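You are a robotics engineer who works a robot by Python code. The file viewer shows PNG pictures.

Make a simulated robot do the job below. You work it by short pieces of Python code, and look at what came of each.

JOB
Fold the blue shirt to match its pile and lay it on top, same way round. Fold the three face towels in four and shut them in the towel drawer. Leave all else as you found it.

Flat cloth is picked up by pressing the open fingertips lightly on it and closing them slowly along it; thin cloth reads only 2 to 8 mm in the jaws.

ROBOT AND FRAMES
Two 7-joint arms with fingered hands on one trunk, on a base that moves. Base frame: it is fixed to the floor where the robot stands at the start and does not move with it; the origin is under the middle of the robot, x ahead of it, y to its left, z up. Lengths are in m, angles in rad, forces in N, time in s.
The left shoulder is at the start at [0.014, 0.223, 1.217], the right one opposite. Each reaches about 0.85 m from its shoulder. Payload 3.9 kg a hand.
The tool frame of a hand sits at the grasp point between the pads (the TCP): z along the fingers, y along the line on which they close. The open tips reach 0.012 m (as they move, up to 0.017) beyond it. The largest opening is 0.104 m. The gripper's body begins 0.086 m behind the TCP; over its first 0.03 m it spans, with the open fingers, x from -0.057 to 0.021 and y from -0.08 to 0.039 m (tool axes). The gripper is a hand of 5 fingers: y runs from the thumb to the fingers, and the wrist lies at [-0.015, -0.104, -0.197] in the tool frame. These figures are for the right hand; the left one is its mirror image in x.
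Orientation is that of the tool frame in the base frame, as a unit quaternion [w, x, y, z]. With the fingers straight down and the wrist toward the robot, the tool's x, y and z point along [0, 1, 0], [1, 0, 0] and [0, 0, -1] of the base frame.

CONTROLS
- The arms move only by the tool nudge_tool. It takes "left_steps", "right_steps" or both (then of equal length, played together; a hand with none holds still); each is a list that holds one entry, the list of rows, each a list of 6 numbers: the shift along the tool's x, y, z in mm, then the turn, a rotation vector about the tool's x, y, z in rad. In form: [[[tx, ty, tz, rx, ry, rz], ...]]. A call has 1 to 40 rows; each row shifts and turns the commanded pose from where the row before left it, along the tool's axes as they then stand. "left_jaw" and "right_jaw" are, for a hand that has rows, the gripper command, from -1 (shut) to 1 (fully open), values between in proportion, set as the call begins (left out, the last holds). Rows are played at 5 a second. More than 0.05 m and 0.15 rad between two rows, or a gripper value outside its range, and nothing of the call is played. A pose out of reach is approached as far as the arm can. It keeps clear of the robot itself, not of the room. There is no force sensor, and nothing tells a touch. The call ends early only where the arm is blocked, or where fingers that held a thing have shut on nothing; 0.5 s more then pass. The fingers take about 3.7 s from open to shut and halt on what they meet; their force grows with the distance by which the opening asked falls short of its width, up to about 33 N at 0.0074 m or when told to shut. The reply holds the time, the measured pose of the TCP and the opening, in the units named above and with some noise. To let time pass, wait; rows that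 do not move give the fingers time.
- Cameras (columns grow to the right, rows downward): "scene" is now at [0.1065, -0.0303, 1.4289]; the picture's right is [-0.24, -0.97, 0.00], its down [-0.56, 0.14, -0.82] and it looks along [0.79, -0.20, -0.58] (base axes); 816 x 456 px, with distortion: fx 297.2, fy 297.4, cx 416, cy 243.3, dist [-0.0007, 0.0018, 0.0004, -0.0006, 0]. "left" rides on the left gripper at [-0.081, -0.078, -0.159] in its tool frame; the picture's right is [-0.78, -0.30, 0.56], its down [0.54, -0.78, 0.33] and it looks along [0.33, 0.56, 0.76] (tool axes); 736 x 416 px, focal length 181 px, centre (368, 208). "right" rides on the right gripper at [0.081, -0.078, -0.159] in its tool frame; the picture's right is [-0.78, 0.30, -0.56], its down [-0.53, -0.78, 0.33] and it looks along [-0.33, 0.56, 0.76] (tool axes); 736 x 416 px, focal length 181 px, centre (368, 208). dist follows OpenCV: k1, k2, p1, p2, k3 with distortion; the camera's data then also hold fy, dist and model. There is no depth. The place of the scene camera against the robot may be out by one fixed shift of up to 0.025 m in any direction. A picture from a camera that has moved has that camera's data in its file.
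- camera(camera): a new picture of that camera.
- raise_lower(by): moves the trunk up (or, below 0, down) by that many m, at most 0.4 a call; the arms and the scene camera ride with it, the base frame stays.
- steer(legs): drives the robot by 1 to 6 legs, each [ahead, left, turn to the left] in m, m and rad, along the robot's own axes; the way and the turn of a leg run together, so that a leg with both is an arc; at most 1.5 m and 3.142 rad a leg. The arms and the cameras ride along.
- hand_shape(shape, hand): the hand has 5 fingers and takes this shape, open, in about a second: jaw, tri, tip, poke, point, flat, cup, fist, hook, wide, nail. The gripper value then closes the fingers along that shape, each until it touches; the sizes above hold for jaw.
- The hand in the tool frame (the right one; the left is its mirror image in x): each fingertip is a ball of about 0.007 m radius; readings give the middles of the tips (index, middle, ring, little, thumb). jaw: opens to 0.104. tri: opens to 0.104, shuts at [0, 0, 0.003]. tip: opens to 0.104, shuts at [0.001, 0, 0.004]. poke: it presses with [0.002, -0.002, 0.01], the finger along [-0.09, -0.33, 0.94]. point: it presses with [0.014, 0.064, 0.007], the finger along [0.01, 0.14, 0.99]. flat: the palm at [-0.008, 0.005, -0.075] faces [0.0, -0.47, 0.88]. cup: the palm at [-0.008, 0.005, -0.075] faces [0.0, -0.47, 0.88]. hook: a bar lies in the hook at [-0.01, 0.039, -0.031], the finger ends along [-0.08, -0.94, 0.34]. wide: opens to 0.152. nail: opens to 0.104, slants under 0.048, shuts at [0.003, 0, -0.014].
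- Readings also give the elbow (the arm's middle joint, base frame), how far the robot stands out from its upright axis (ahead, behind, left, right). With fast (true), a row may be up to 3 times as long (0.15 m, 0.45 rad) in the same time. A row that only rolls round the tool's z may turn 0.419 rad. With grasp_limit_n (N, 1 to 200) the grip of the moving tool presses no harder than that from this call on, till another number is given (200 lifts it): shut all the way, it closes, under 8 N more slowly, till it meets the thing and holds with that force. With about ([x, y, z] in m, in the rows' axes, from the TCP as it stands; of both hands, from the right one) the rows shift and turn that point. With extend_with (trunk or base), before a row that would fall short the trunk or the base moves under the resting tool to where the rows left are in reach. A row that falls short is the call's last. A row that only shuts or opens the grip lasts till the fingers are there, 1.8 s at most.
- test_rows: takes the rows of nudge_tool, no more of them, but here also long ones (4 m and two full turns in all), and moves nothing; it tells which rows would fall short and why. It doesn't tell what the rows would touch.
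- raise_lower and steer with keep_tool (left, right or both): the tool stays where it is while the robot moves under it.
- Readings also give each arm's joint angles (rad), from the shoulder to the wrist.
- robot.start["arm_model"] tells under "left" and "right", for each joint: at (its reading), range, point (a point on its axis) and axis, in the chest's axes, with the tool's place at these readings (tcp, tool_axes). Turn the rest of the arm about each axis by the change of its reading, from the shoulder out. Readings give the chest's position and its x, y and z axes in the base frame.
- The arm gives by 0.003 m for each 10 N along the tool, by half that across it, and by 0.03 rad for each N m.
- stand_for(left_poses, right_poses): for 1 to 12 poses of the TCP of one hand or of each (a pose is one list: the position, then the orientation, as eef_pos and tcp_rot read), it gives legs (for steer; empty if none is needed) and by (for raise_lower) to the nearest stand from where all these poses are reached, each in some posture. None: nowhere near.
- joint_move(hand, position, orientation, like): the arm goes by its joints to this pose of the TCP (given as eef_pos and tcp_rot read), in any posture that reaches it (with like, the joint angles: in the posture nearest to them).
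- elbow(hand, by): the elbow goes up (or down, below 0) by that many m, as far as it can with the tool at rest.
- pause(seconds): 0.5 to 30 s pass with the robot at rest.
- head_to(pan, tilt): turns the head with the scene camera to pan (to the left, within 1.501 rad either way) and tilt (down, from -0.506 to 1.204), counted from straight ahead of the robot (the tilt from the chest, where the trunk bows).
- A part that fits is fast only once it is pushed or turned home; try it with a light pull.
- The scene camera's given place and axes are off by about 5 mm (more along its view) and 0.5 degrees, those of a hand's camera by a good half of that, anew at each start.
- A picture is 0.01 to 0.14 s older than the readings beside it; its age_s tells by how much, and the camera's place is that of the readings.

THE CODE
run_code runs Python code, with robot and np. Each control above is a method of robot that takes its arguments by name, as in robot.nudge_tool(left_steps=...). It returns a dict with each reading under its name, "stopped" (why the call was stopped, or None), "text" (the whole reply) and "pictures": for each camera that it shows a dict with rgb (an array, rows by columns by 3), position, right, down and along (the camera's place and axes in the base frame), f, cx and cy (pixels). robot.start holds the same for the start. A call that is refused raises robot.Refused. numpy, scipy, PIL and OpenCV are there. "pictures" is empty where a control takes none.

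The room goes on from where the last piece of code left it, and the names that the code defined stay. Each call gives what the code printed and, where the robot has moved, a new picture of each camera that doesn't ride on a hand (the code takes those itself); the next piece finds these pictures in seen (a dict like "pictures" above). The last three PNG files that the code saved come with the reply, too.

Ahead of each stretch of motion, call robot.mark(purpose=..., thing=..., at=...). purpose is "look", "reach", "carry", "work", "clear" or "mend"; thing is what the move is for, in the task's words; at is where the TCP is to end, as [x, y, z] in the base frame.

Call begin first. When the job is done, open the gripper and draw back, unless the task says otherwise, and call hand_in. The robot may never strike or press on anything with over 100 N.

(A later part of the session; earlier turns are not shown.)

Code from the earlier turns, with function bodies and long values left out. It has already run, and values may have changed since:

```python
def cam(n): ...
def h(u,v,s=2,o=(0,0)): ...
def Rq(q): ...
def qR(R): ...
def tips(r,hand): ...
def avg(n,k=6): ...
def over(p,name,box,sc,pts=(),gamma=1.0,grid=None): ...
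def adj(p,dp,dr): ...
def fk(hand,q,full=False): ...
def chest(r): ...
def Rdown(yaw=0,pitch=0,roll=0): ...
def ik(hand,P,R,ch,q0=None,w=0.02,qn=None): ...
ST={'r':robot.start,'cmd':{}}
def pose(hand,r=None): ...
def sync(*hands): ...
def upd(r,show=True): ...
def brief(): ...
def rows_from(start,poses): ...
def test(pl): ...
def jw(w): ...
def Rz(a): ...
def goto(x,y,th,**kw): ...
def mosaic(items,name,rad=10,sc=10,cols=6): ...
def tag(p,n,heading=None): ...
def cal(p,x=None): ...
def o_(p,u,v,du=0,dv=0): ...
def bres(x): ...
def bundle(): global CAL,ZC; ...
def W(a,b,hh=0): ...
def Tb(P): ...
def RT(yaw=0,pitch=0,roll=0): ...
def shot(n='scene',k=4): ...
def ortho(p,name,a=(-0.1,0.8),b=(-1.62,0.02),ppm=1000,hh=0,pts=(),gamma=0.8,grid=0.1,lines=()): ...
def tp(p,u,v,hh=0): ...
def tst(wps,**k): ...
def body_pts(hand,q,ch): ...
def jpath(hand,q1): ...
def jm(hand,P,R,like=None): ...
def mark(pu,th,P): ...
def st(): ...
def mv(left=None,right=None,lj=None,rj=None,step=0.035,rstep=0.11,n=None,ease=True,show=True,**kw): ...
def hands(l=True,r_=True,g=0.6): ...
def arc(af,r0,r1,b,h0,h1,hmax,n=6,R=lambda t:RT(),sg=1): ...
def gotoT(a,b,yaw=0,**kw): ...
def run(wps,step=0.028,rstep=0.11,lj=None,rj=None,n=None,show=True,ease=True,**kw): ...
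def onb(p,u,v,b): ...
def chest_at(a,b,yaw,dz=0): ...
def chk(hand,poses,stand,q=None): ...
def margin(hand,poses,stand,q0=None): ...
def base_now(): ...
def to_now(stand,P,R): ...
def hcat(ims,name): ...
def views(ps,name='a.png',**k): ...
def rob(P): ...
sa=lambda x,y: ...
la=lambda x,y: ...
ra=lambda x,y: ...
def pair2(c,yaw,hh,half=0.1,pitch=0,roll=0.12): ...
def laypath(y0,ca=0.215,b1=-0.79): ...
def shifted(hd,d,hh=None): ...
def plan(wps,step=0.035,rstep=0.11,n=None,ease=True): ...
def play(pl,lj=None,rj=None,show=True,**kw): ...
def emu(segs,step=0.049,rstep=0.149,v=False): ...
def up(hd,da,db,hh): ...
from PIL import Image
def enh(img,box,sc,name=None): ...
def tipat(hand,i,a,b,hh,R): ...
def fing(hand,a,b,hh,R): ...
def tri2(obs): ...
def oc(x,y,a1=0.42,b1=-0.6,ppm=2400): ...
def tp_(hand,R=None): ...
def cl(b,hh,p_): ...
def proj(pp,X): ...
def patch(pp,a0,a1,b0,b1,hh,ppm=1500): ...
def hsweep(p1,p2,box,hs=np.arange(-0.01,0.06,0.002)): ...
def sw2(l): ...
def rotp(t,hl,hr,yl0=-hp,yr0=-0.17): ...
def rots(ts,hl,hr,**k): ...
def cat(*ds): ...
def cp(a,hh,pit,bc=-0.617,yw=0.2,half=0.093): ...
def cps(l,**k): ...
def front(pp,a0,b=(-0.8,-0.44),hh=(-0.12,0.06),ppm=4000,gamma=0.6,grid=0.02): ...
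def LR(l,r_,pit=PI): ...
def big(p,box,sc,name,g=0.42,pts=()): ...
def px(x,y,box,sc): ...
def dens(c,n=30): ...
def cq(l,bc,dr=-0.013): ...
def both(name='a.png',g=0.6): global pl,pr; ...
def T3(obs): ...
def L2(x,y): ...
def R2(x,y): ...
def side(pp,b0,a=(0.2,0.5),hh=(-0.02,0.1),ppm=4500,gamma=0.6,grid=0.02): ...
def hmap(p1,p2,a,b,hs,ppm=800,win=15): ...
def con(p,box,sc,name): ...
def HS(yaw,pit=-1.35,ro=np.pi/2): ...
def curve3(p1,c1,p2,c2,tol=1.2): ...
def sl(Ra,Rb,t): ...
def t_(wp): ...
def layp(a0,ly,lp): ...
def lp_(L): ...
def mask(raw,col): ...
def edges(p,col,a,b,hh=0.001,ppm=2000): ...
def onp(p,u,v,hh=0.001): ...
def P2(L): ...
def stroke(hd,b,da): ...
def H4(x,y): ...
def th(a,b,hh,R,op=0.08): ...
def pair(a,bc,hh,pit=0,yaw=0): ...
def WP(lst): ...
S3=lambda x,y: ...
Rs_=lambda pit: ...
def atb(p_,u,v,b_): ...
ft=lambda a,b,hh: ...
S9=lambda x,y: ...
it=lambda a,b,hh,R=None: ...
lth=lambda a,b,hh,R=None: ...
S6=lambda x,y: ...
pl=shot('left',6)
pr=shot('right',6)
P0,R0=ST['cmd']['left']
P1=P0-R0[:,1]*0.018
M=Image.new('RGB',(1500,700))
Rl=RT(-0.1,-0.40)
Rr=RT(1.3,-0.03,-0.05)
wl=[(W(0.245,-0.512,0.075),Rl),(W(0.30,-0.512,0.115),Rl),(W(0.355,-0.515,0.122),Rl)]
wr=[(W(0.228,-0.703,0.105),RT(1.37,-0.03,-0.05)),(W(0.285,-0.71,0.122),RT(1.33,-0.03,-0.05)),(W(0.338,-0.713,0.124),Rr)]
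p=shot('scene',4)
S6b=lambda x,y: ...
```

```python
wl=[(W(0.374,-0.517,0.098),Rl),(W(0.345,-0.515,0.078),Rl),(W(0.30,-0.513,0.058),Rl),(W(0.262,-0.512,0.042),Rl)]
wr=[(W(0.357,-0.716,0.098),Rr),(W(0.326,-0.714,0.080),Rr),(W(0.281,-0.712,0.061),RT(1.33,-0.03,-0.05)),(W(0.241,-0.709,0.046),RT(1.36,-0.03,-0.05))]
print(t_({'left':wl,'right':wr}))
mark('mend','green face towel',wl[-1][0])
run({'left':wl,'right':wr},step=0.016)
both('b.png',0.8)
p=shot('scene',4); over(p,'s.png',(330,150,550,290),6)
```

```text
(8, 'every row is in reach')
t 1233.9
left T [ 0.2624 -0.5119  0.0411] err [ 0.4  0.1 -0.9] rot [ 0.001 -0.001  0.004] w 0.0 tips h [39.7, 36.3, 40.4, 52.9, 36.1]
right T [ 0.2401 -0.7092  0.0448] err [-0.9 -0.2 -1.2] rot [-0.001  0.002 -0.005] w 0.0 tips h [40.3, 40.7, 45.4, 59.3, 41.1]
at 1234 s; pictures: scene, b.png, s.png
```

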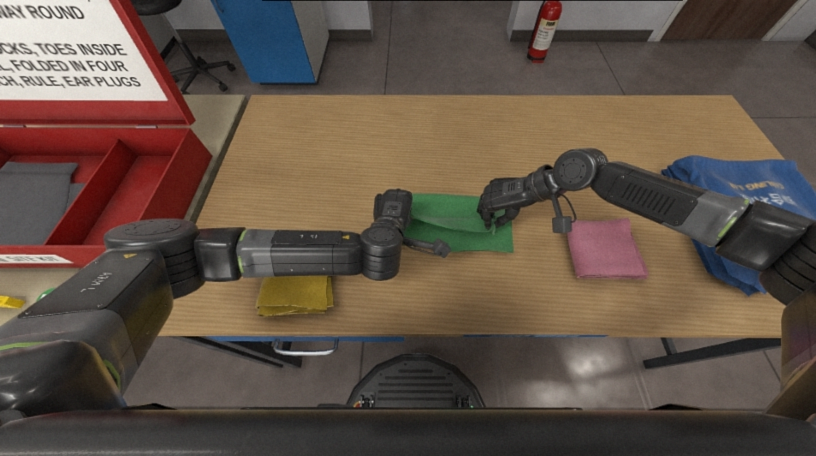

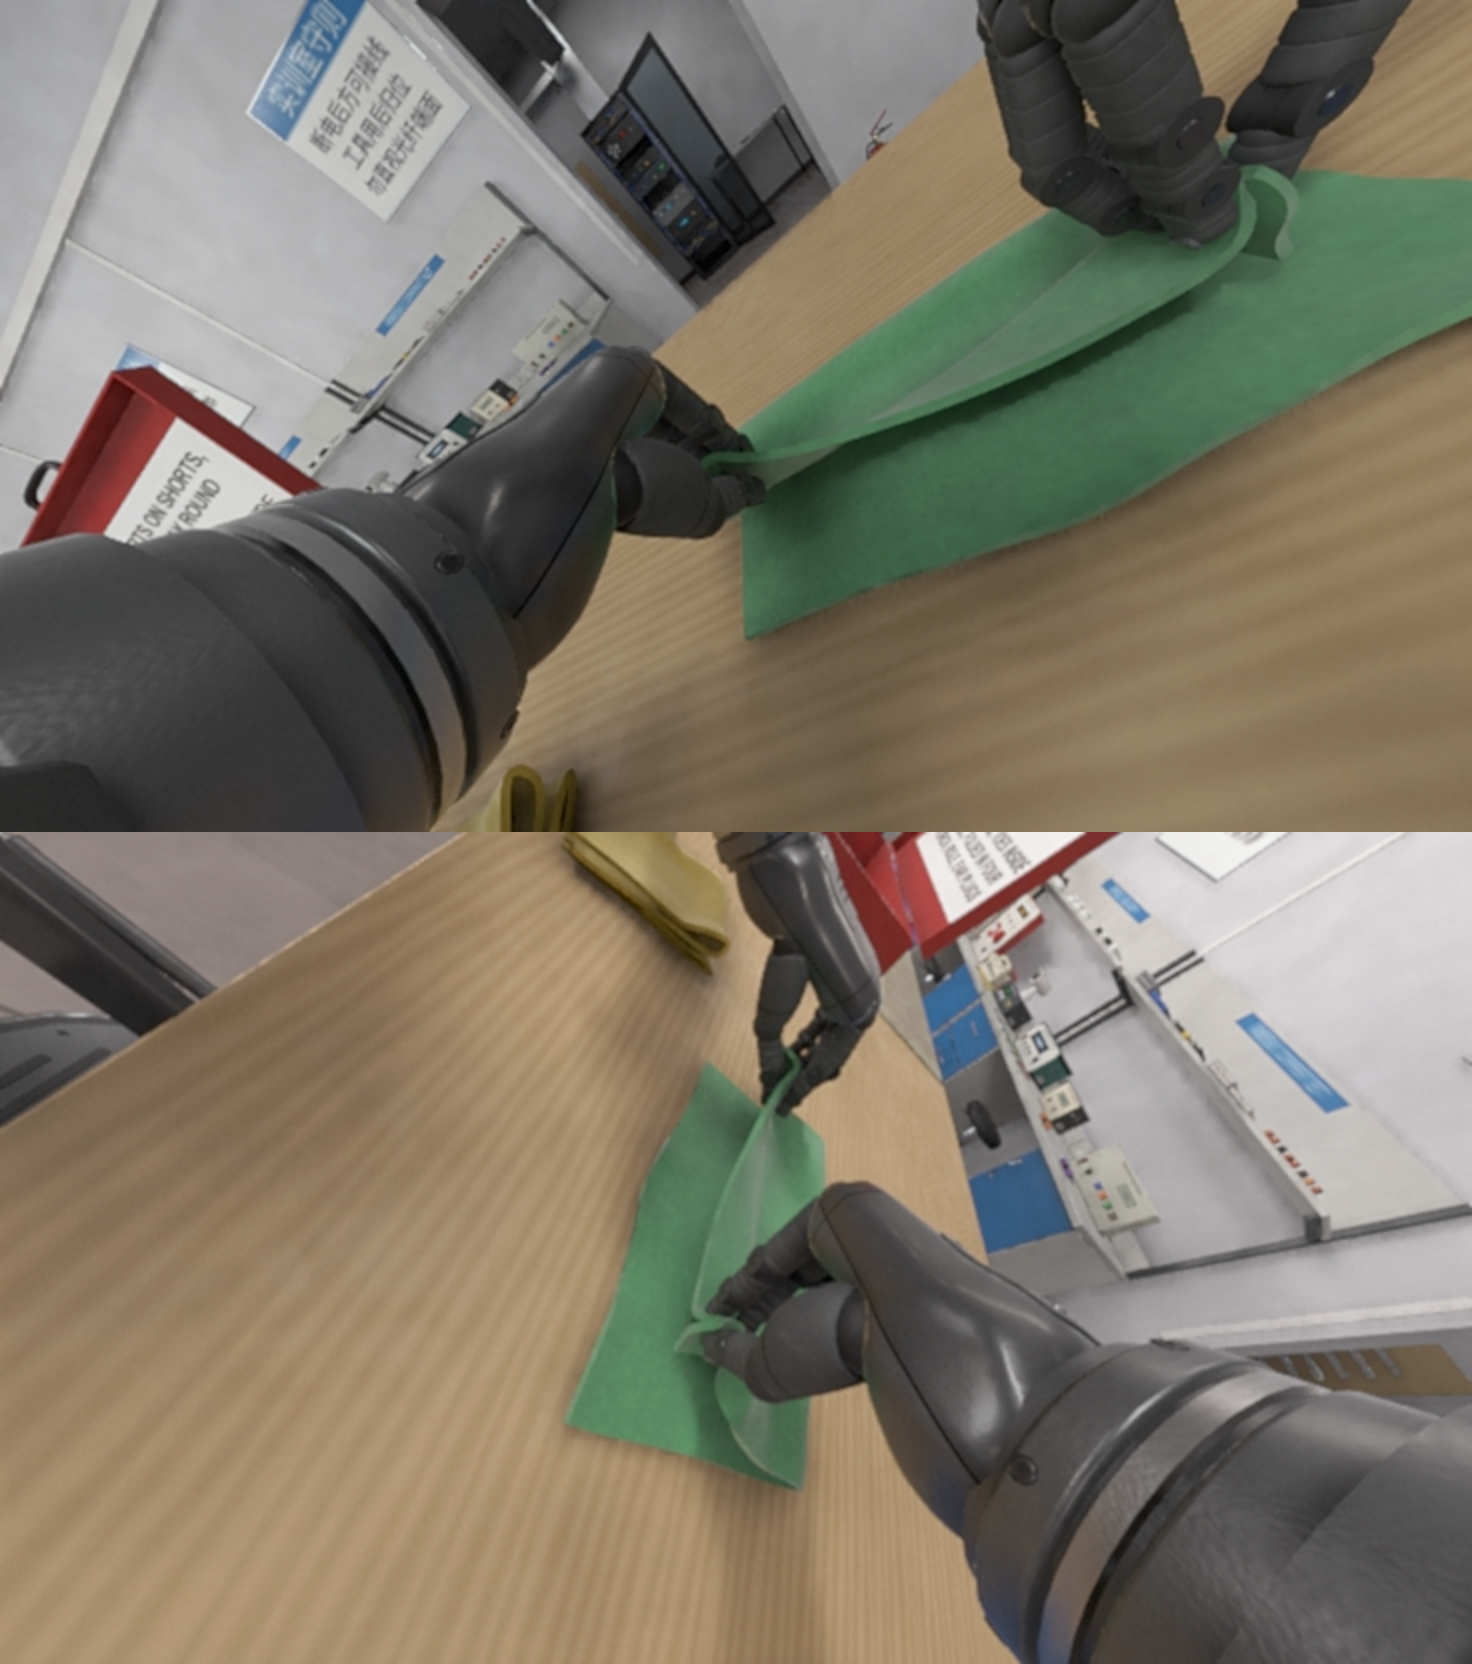

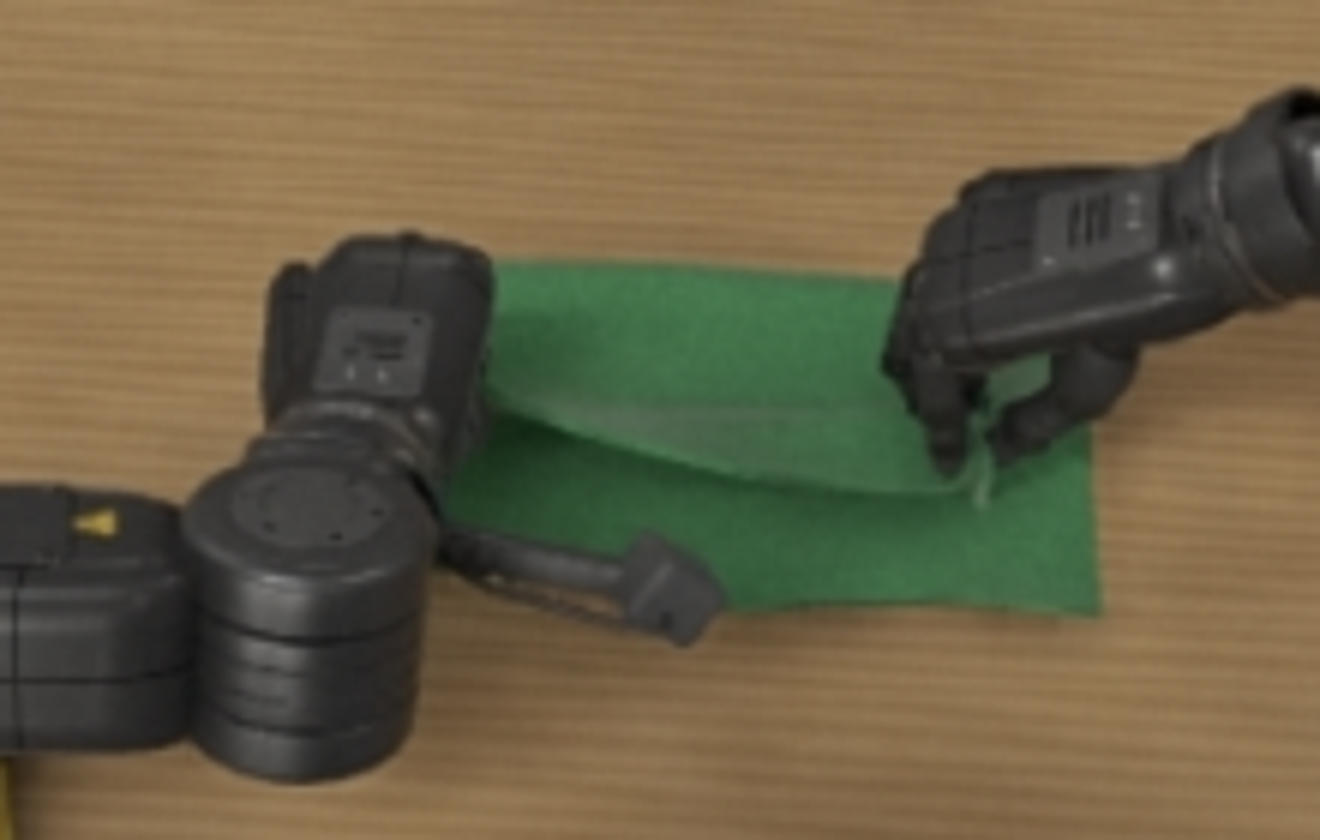

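```python
for q in [(500,260),(600,262),(700,268),(800,274),(890,282)]: print('fold',onp(*S6(*q),0.009))
print('fold right',onp(*R2(802,1489),0.003),'LR',onp(*R2(567,1421)),'LL',onp(*R2(708,1063)),onp(*L2(746,638)))
print('fold left',onp(*R2(826,1150),0.008))
print('upper right corner',T3([L2(1282,258),S6(982,508),R2(676,1352)]))
print('upper left corner', T3([L2(703,464),R2(790,1050)]))
```

```text
fold [ 0.3554 -0.5312  0.009 ]
fold [ 0.3543 -0.5743  0.009 ]
fold [ 0.3511 -0.6173  0.009 ]
fold [ 0.3479 -0.6601  0.009 ]
fold [ 0.3437 -0.6983  0.009 ]
fold right [ 0.3377 -0.7829  0.003 ] LR [ 0.187  -0.7641  0.001 ] LL [ 0.2115 -0.4747  0.001 ] [ 0.21   -0.4734  0.001 ]
fold left [ 0.3576 -0.4827  0.008 ]
upper right corner (array([ 0.229, -0.724,  0.012]), [[-1.6, 0.4], [0.4, 0.1], [-0.0, -0.4]])
upper left corner (array([ 0.24 , -0.517,  0.077]), [[0.9, 0.8], [0.7, -0.4]])
at 1234 s; pictures: none, as the robot has not moved
```

```python
c1=[L2(*q)[1:] for q in [(720,460),(760,462),(830,445),(900,420),(1000,383),(1100,335),(1180,295),(1235,250)]]
c2=[R2(*q)[1:] for q in [(790,1050),(798,1065),(783,1092),(760,1120),(735,1160),(715,1205),(702,1255),(694,1300),(700,1318)]]
c3=[S6(*q)[1:] for q in [(490,395),(540,422),(600,442),(700,470),(800,488),(900,494),(960,490)]]
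for x in curve3(pl,c1,pr,c2): print(x)
for x in curve3(pl,c1,p,c3): print(x)
M=Image.new('RGB',(1500,1400))
M.paste(over(pl,None,(330,50,680,290),4,[],0.7),(0,0)); M.paste(over(pr,None,(270,90,460,340),3.5,[],0.7),(0,700)); M.save('z.png')
```

```text
((359.75, 229.75), [0.254, -0.517, 0.065], 0.0)
((379.75, 230.75), [0.254, -0.53, 0.05], 0.4)
((414.75, 222.25), [0.242, -0.563, 0.046], 0.3)
((449.75, 209.75), [0.233, -0.592, 0.043], 0.3)
((499.75, 191.25), [0.226, -0.628, 0.037], 0.4)
((549.75, 167.25), [0.223, -0.661, 0.034], 0.1)
((589.75, 147.25), [0.227, -0.691, 0.025], 0.1)
((617.25, 124.75), [0.221, -0.7, 0.037], 0.0)
((359.75, 229.75), [0.234, -0.528, 0.08], 3.9)
((379.75, 230.75), [0.259, -0.528, 0.047], 0.1)
((414.75, 222.25), [0.241, -0.563, 0.046], 0.3)
((449.75, 209.75), [0.232, -0.592, 0.044], 0.6)
((499.75, 191.25), [0.227, -0.628, 0.036], 0.1)
((549.75, 167.25), [0.224, -0.661, 0.034], 0.6)
((589.75, 147.25), [0.23, -0.693, 0.022], 0.2)
((617.25, 124.75), [0.225, -0.705, 0.032], 0.1)
at 1234 s; pictures: z.png
```

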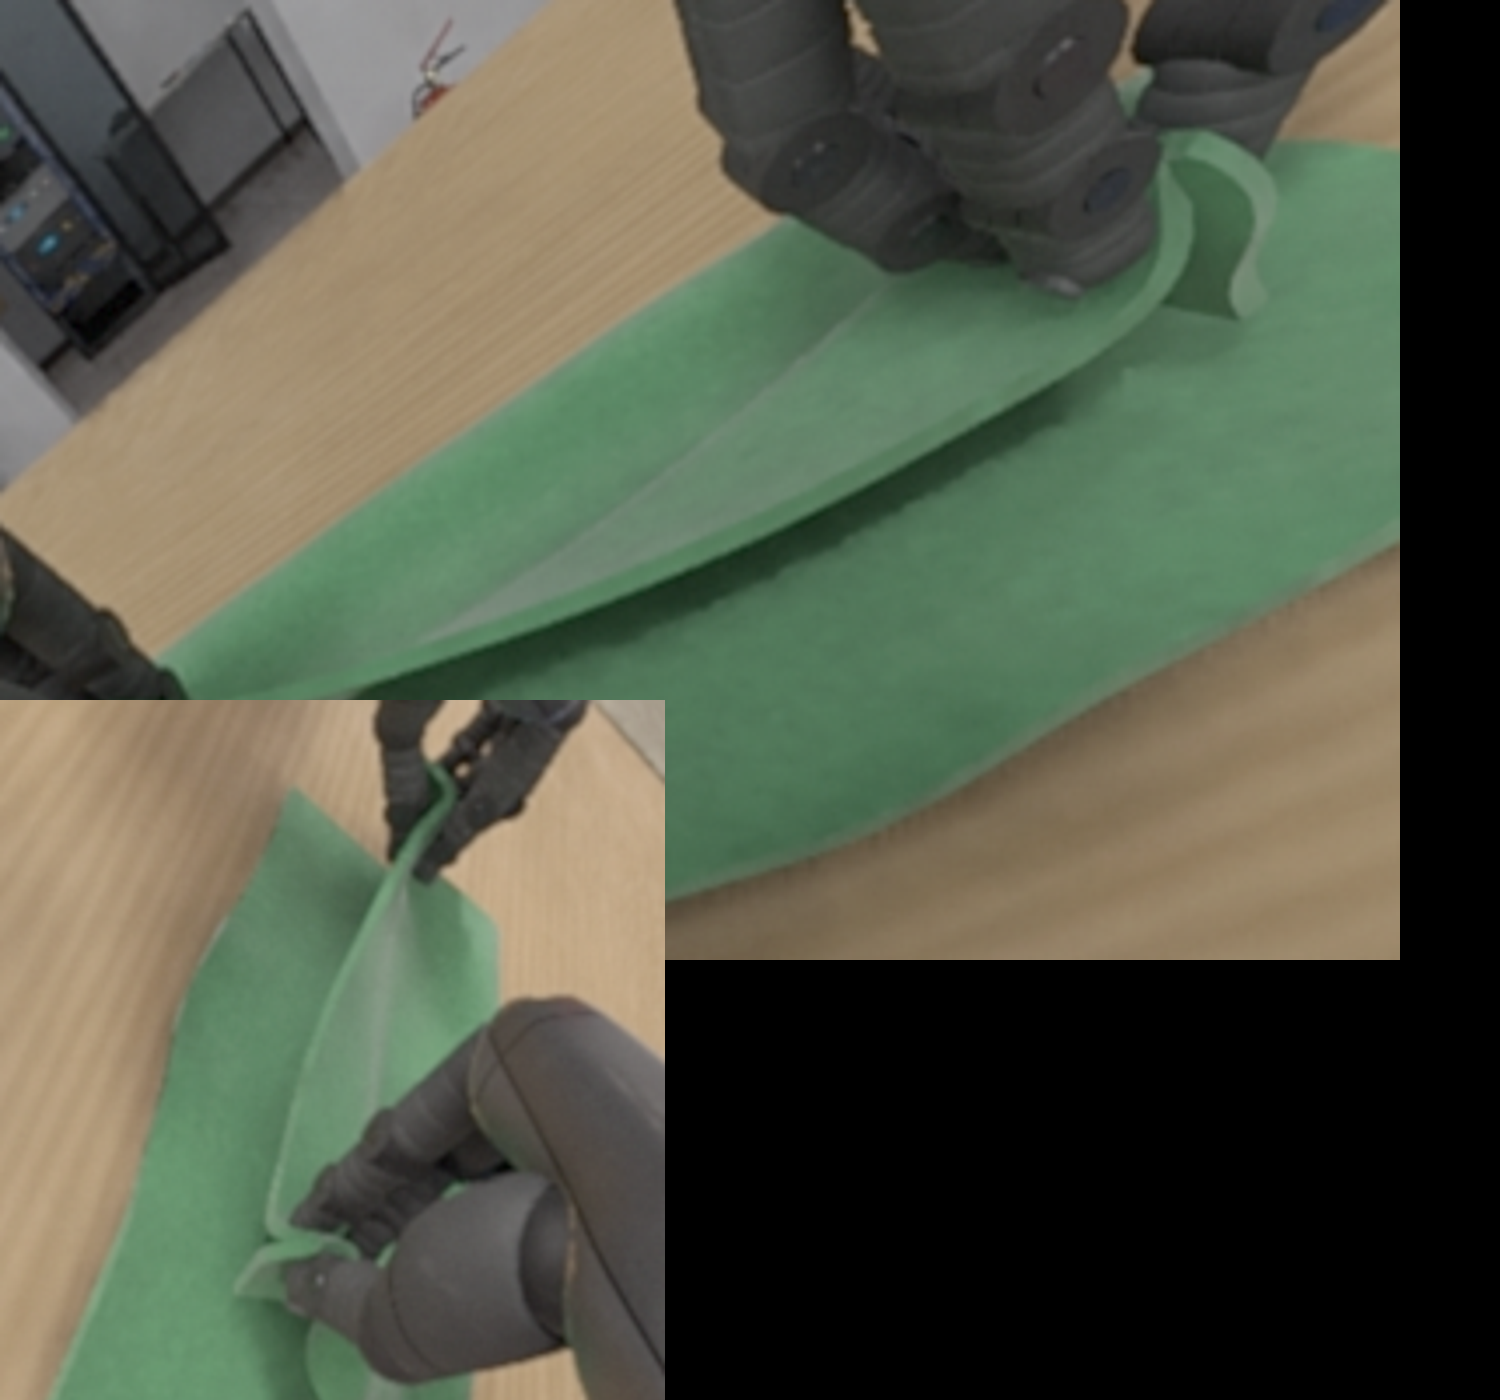

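```python
wl=[(W(0.242,-0.510,0.036),Rl),(W(0.234,-0.503,0.019),Rl)]
wr=[(W(0.214,-0.709,0.043),RT(1.42,0.12,-0.05)),(W(0.208,-0.701,0.018),RT(1.45,0.0,-0.05))]
print(t_({'left':wl,'right':wr}))
mark('mend','green face towel',wl[-1][0])
run({'left':wl,'right':wr},n=6)
both('b.png',0.8)
p=shot('scene',4); over(p,'s.png',(330,150,550,290),6)
```

```text
(5, 'every row is in reach')
t 1235.7
left T [ 0.2337 -0.5036  0.0185] err [-0.3 -0.6 -0.5] rot [ 0.001 -0.001  0.004] w 0.0 tips h [17.1, 13.7, 17.8, 30.3, 13.5]
right T [ 0.207  -0.7011  0.0178] err [-1.  -0.1 -0.2] rot [ 0.002 -0.002  0.002] w 0.0 tips h [13.1, 13.6, 18.5, 32.4, 13.4]
at 1236 s; pictures: scene, b.png, s.png
```

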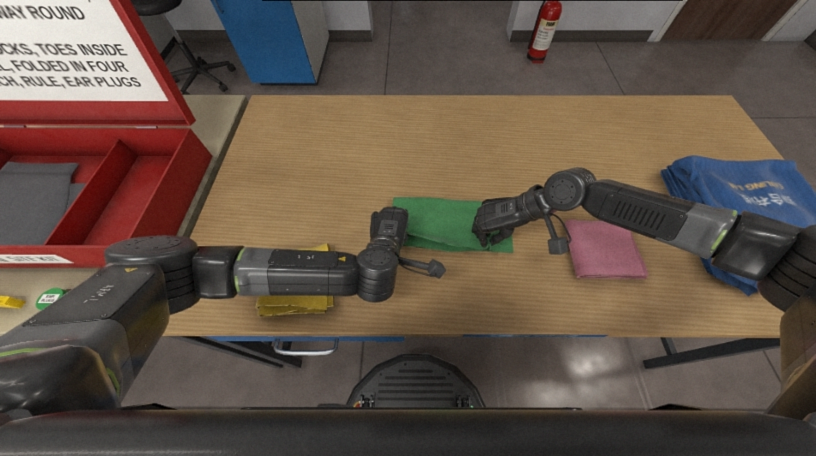

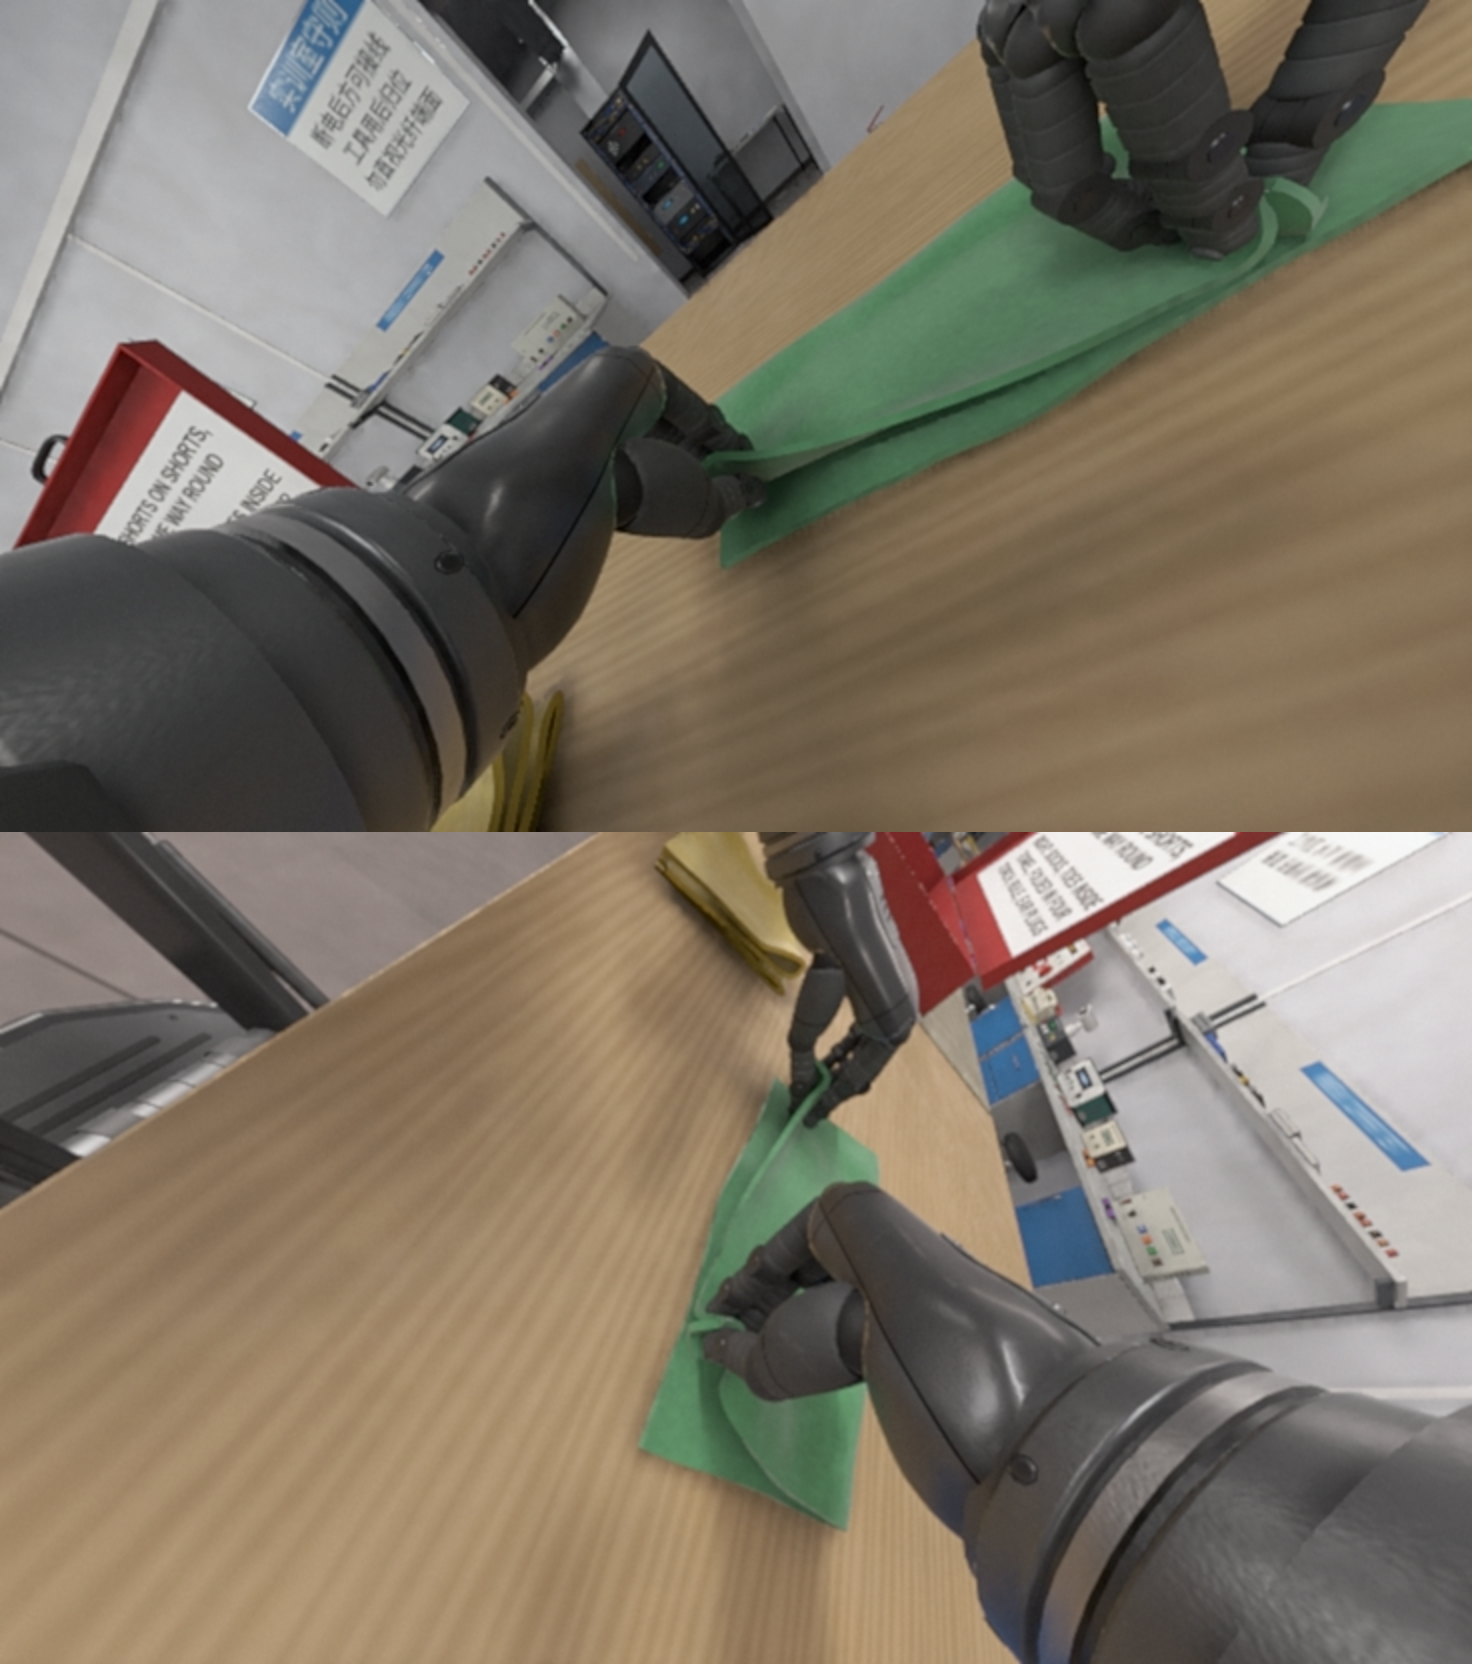

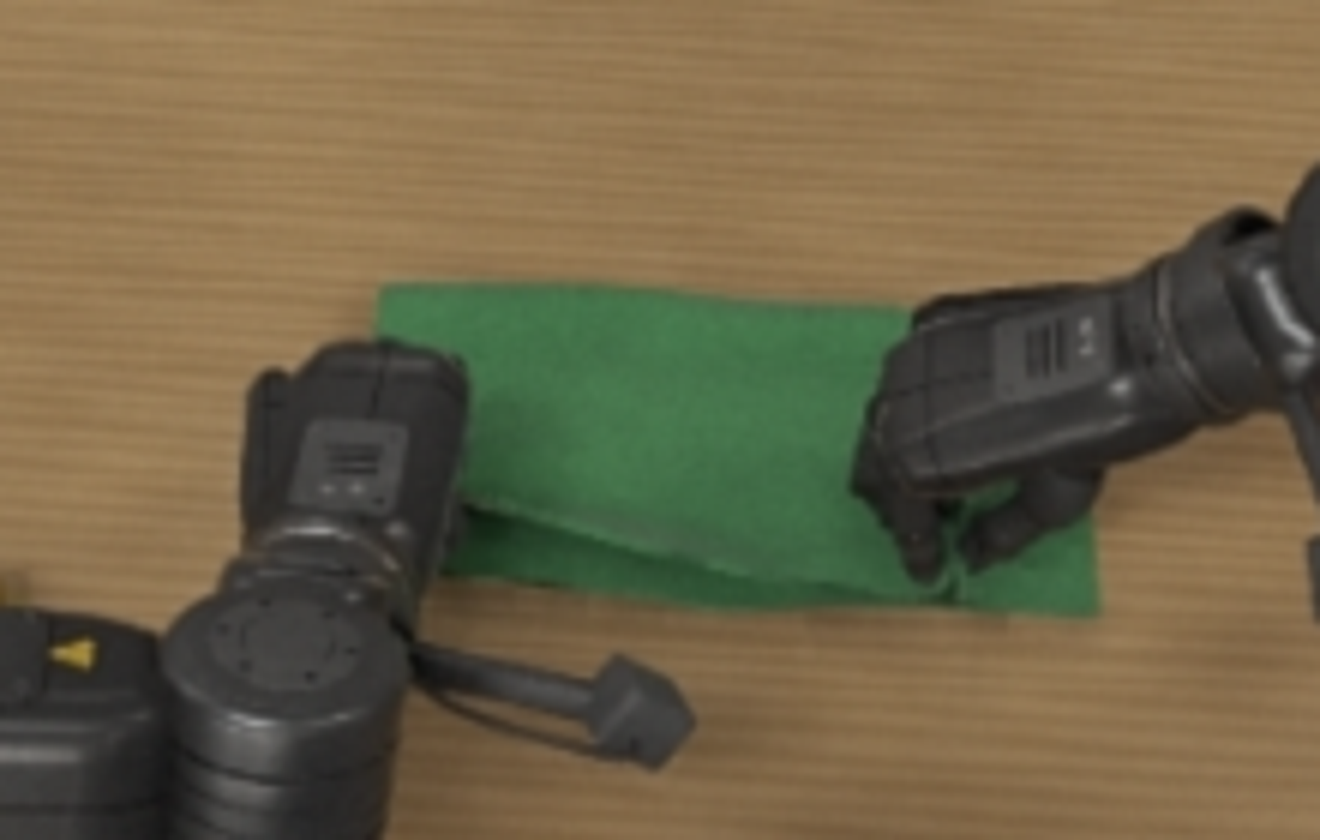

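```python
M=Image.new('RGB',(1500,1400))
M.paste(over(pl,None,(560,50,700,160),7,[],0.7),(0,0)); M.paste(over(pr,None,(300,210,440,360),4.2,[],0.7),(0,770)); M.paste(over(p,None,(460,210,530,262),11,[],0.7),(700,790)); M.save('z.png')
for q in [(380,284),(500,284),(600,288),(700,295),(800,302),(900,308)]: print('fold',onp(*S6(*q),0.007))
print('fold right',onp(*R2(847,1529),0.003),'LR',onp(*R2(640,1446)),'LL',onp(*L2(722,567)))
```

```text
fold [ 0.3441 -0.4798  0.007 ]
fold [ 0.3442 -0.5314  0.007 ]
fold [ 0.342  -0.5743  0.007 ]
fold [ 0.3383 -0.6171  0.007 ]
fold [ 0.3346 -0.6596  0.007 ]
fold [ 0.3315 -0.702   0.007 ]
fold right [ 0.324  -0.7801  0.003 ] LR [ 0.1863 -0.7647  0.001 ] LL [ 0.207  -0.4722  0.001 ]
at 1236 s; pictures: z.png
```

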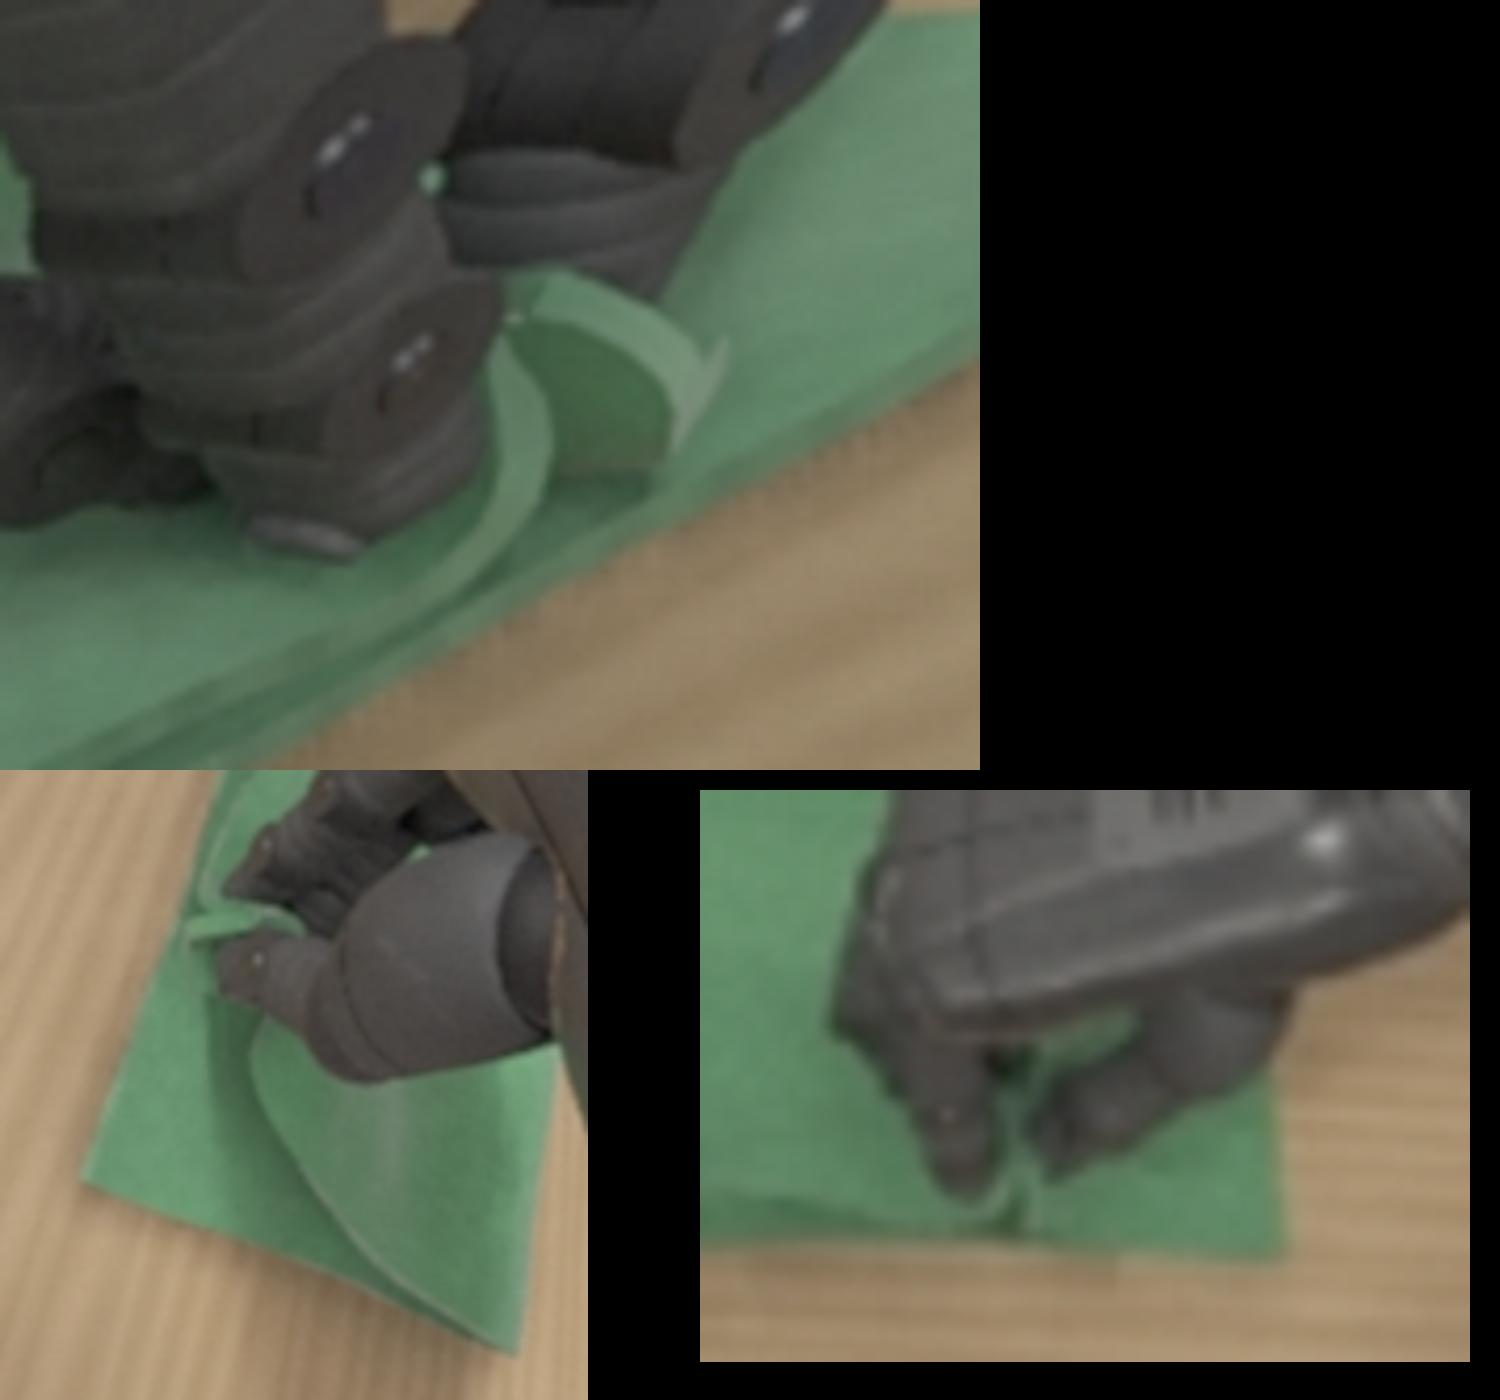

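```python
Rr=RT(1.45,0.0,-0.05)
mark('clear','green face towel',W(0.16,-0.50,0.07))
mv(left=[(W(0.230,-0.503,0.0275),Rl)],right=[(W(0.207,-0.710,0.019),Rr)],n=8,ease=False,lj=0.044,rj=0.044)
wl=[(W(0.195,-0.499,0.028),Rl),(W(0.168,-0.497,0.04),Rl),(W(0.15,-0.497,0.07),Rl)]
wr=[(W(0.208,-0.716,0.045),Rr),(W(0.22,-0.735,0.08),Rr),(W(0.24,-0.77,0.11),Rr)]
print(t_({'left':wl,'right':wr}))
both('b.png',0.8)
```

```text
t 1237.5
left T [ 0.2302 -0.5026  0.027 ] err [ 0.2  0.4 -0.5] rot [ 0.001 -0.002  0.005] w 0.0452 tips h [34.8, 34.7, 38.5, 50.6, 12.1]
right T [ 0.2061 -0.7095  0.018 ] err [-0.9  0.5 -1. ] rot [ 0.002 -0.002  0.002] w 0.0442 tips h [13.5, 14.5, 19.2, 32.6, 15.3]
(7, 'every row is in reach')
at 1238 s; pictures: scene, b.png
```

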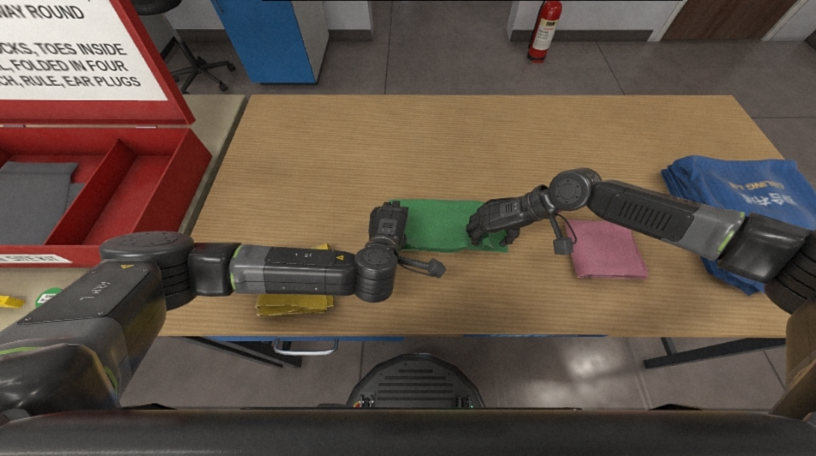

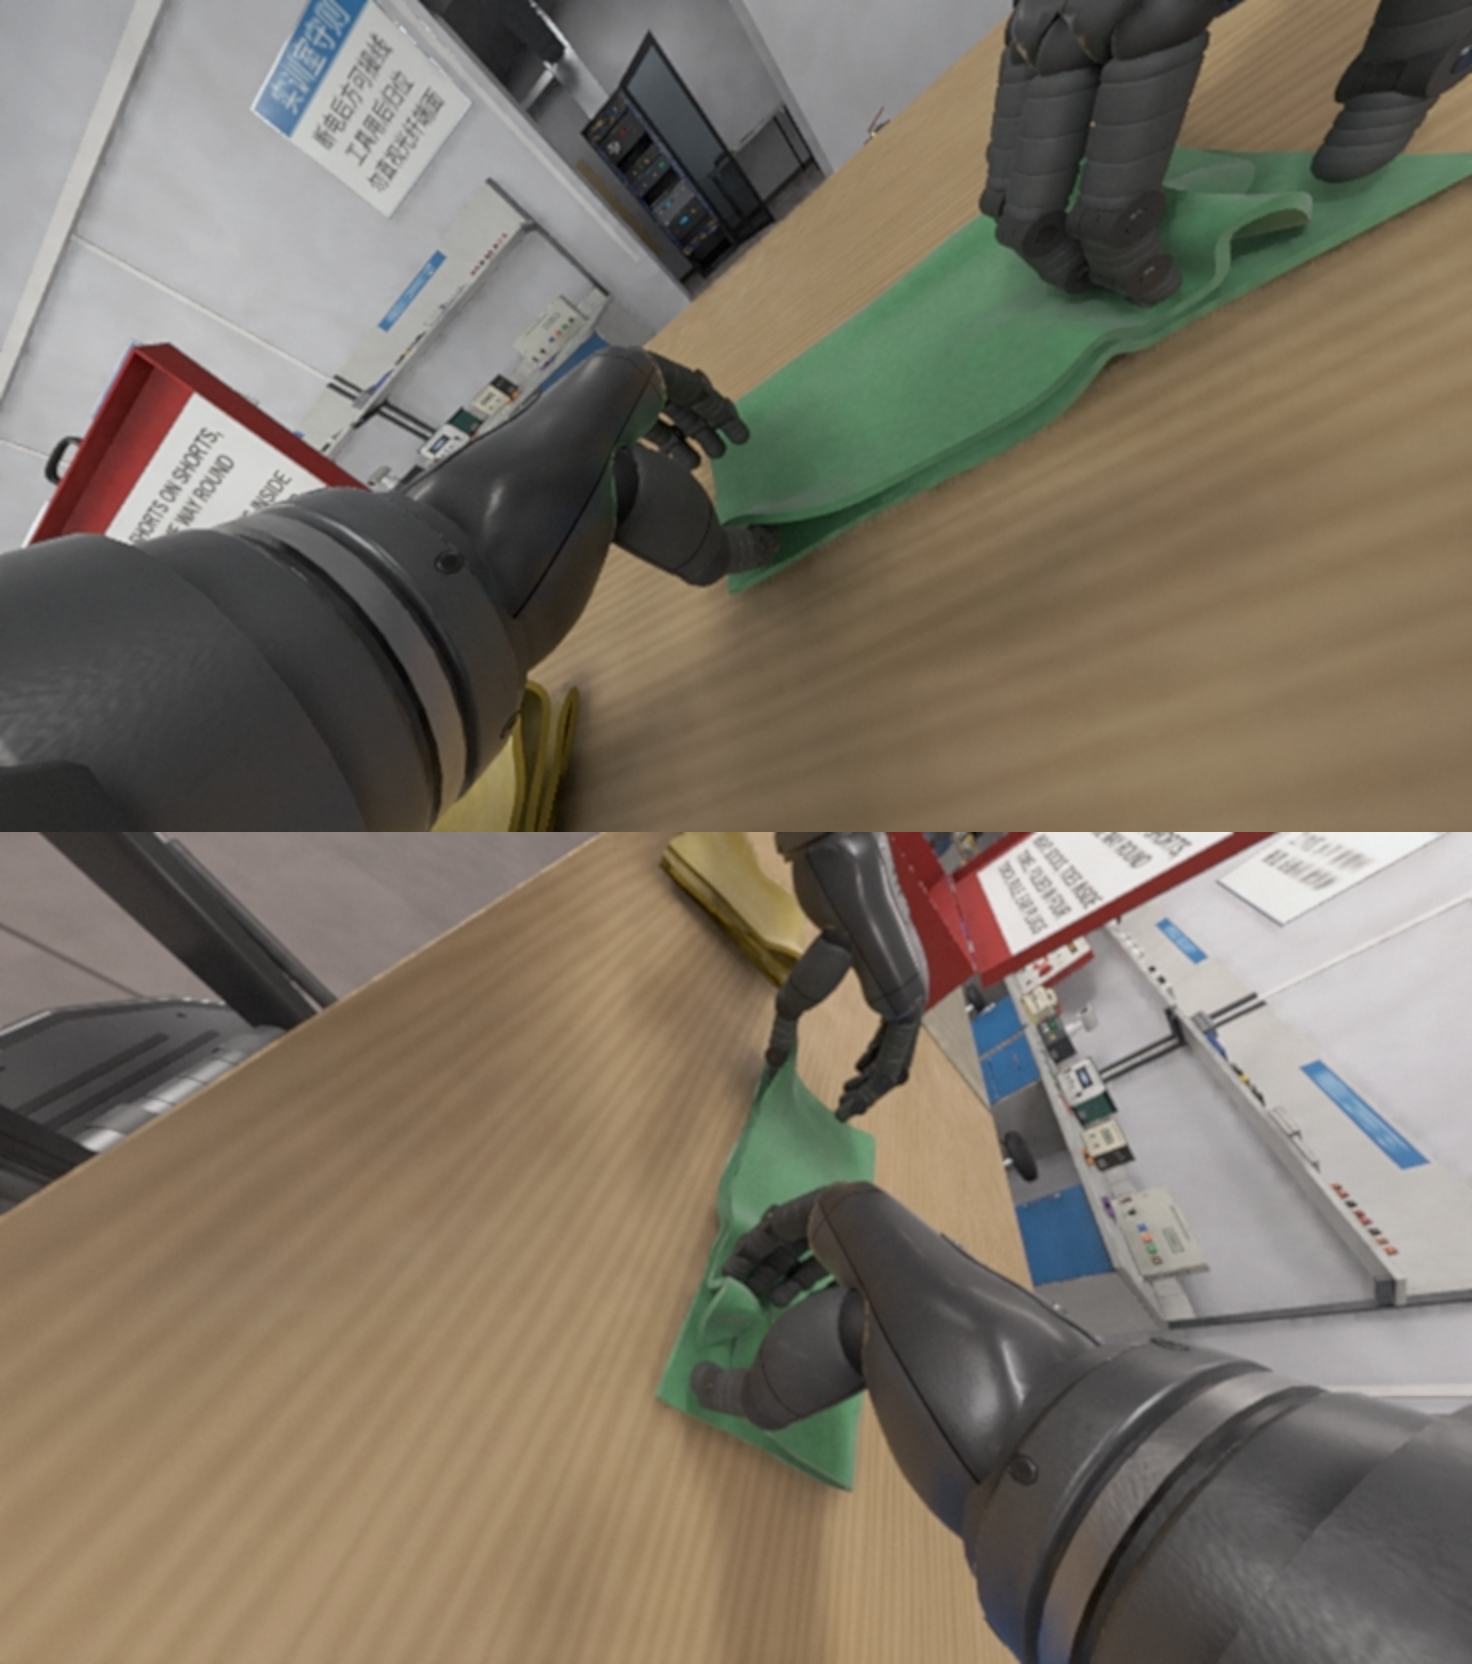

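```python
wl=[(W(0.212,-0.501,0.028),Rl),(W(0.193,-0.499,0.029),Rl),(W(0.168,-0.497,0.04),Rl),(W(0.15,-0.497,0.07),Rl)]
wr=[(W(0.205,-0.724,0.0172),Rr),(W(0.206,-0.727,0.035),Rr),(W(0.215,-0.74,0.07),Rr),(W(0.235,-0.775,0.10),Rr)]
print(t_({'left':wl,'right':wr}))
mv(left=wl[:1],right=wr[:1],n=3,ease=False,show=False)
run({'left':wl[1:],'right':wr[1:]},n=7)
both('b.png',0.8)
p=shot('scene',4); over(p,'s.png',(330,150,550,290),6)
```

```text
(6, 'every row is in reach')
t 1240.5
left T [ 0.1495 -0.4967  0.0699] err [-0.5  0.3 -0.1] rot [ 0.001 -0.001  0.004] w 0.045 tips h [77.7, 77.6, 81.4, 93.5, 55.0]
right T [ 0.2335 -0.7756  0.0998] err [-1.5 -0.6 -0.2] rot [ 0.002 -0.002  0.002] w 0.0437 tips h [95.3, 96.3, 101.0, 114.4, 97.1]
at 1241 s; pictures: scene, b.png, s.png
```

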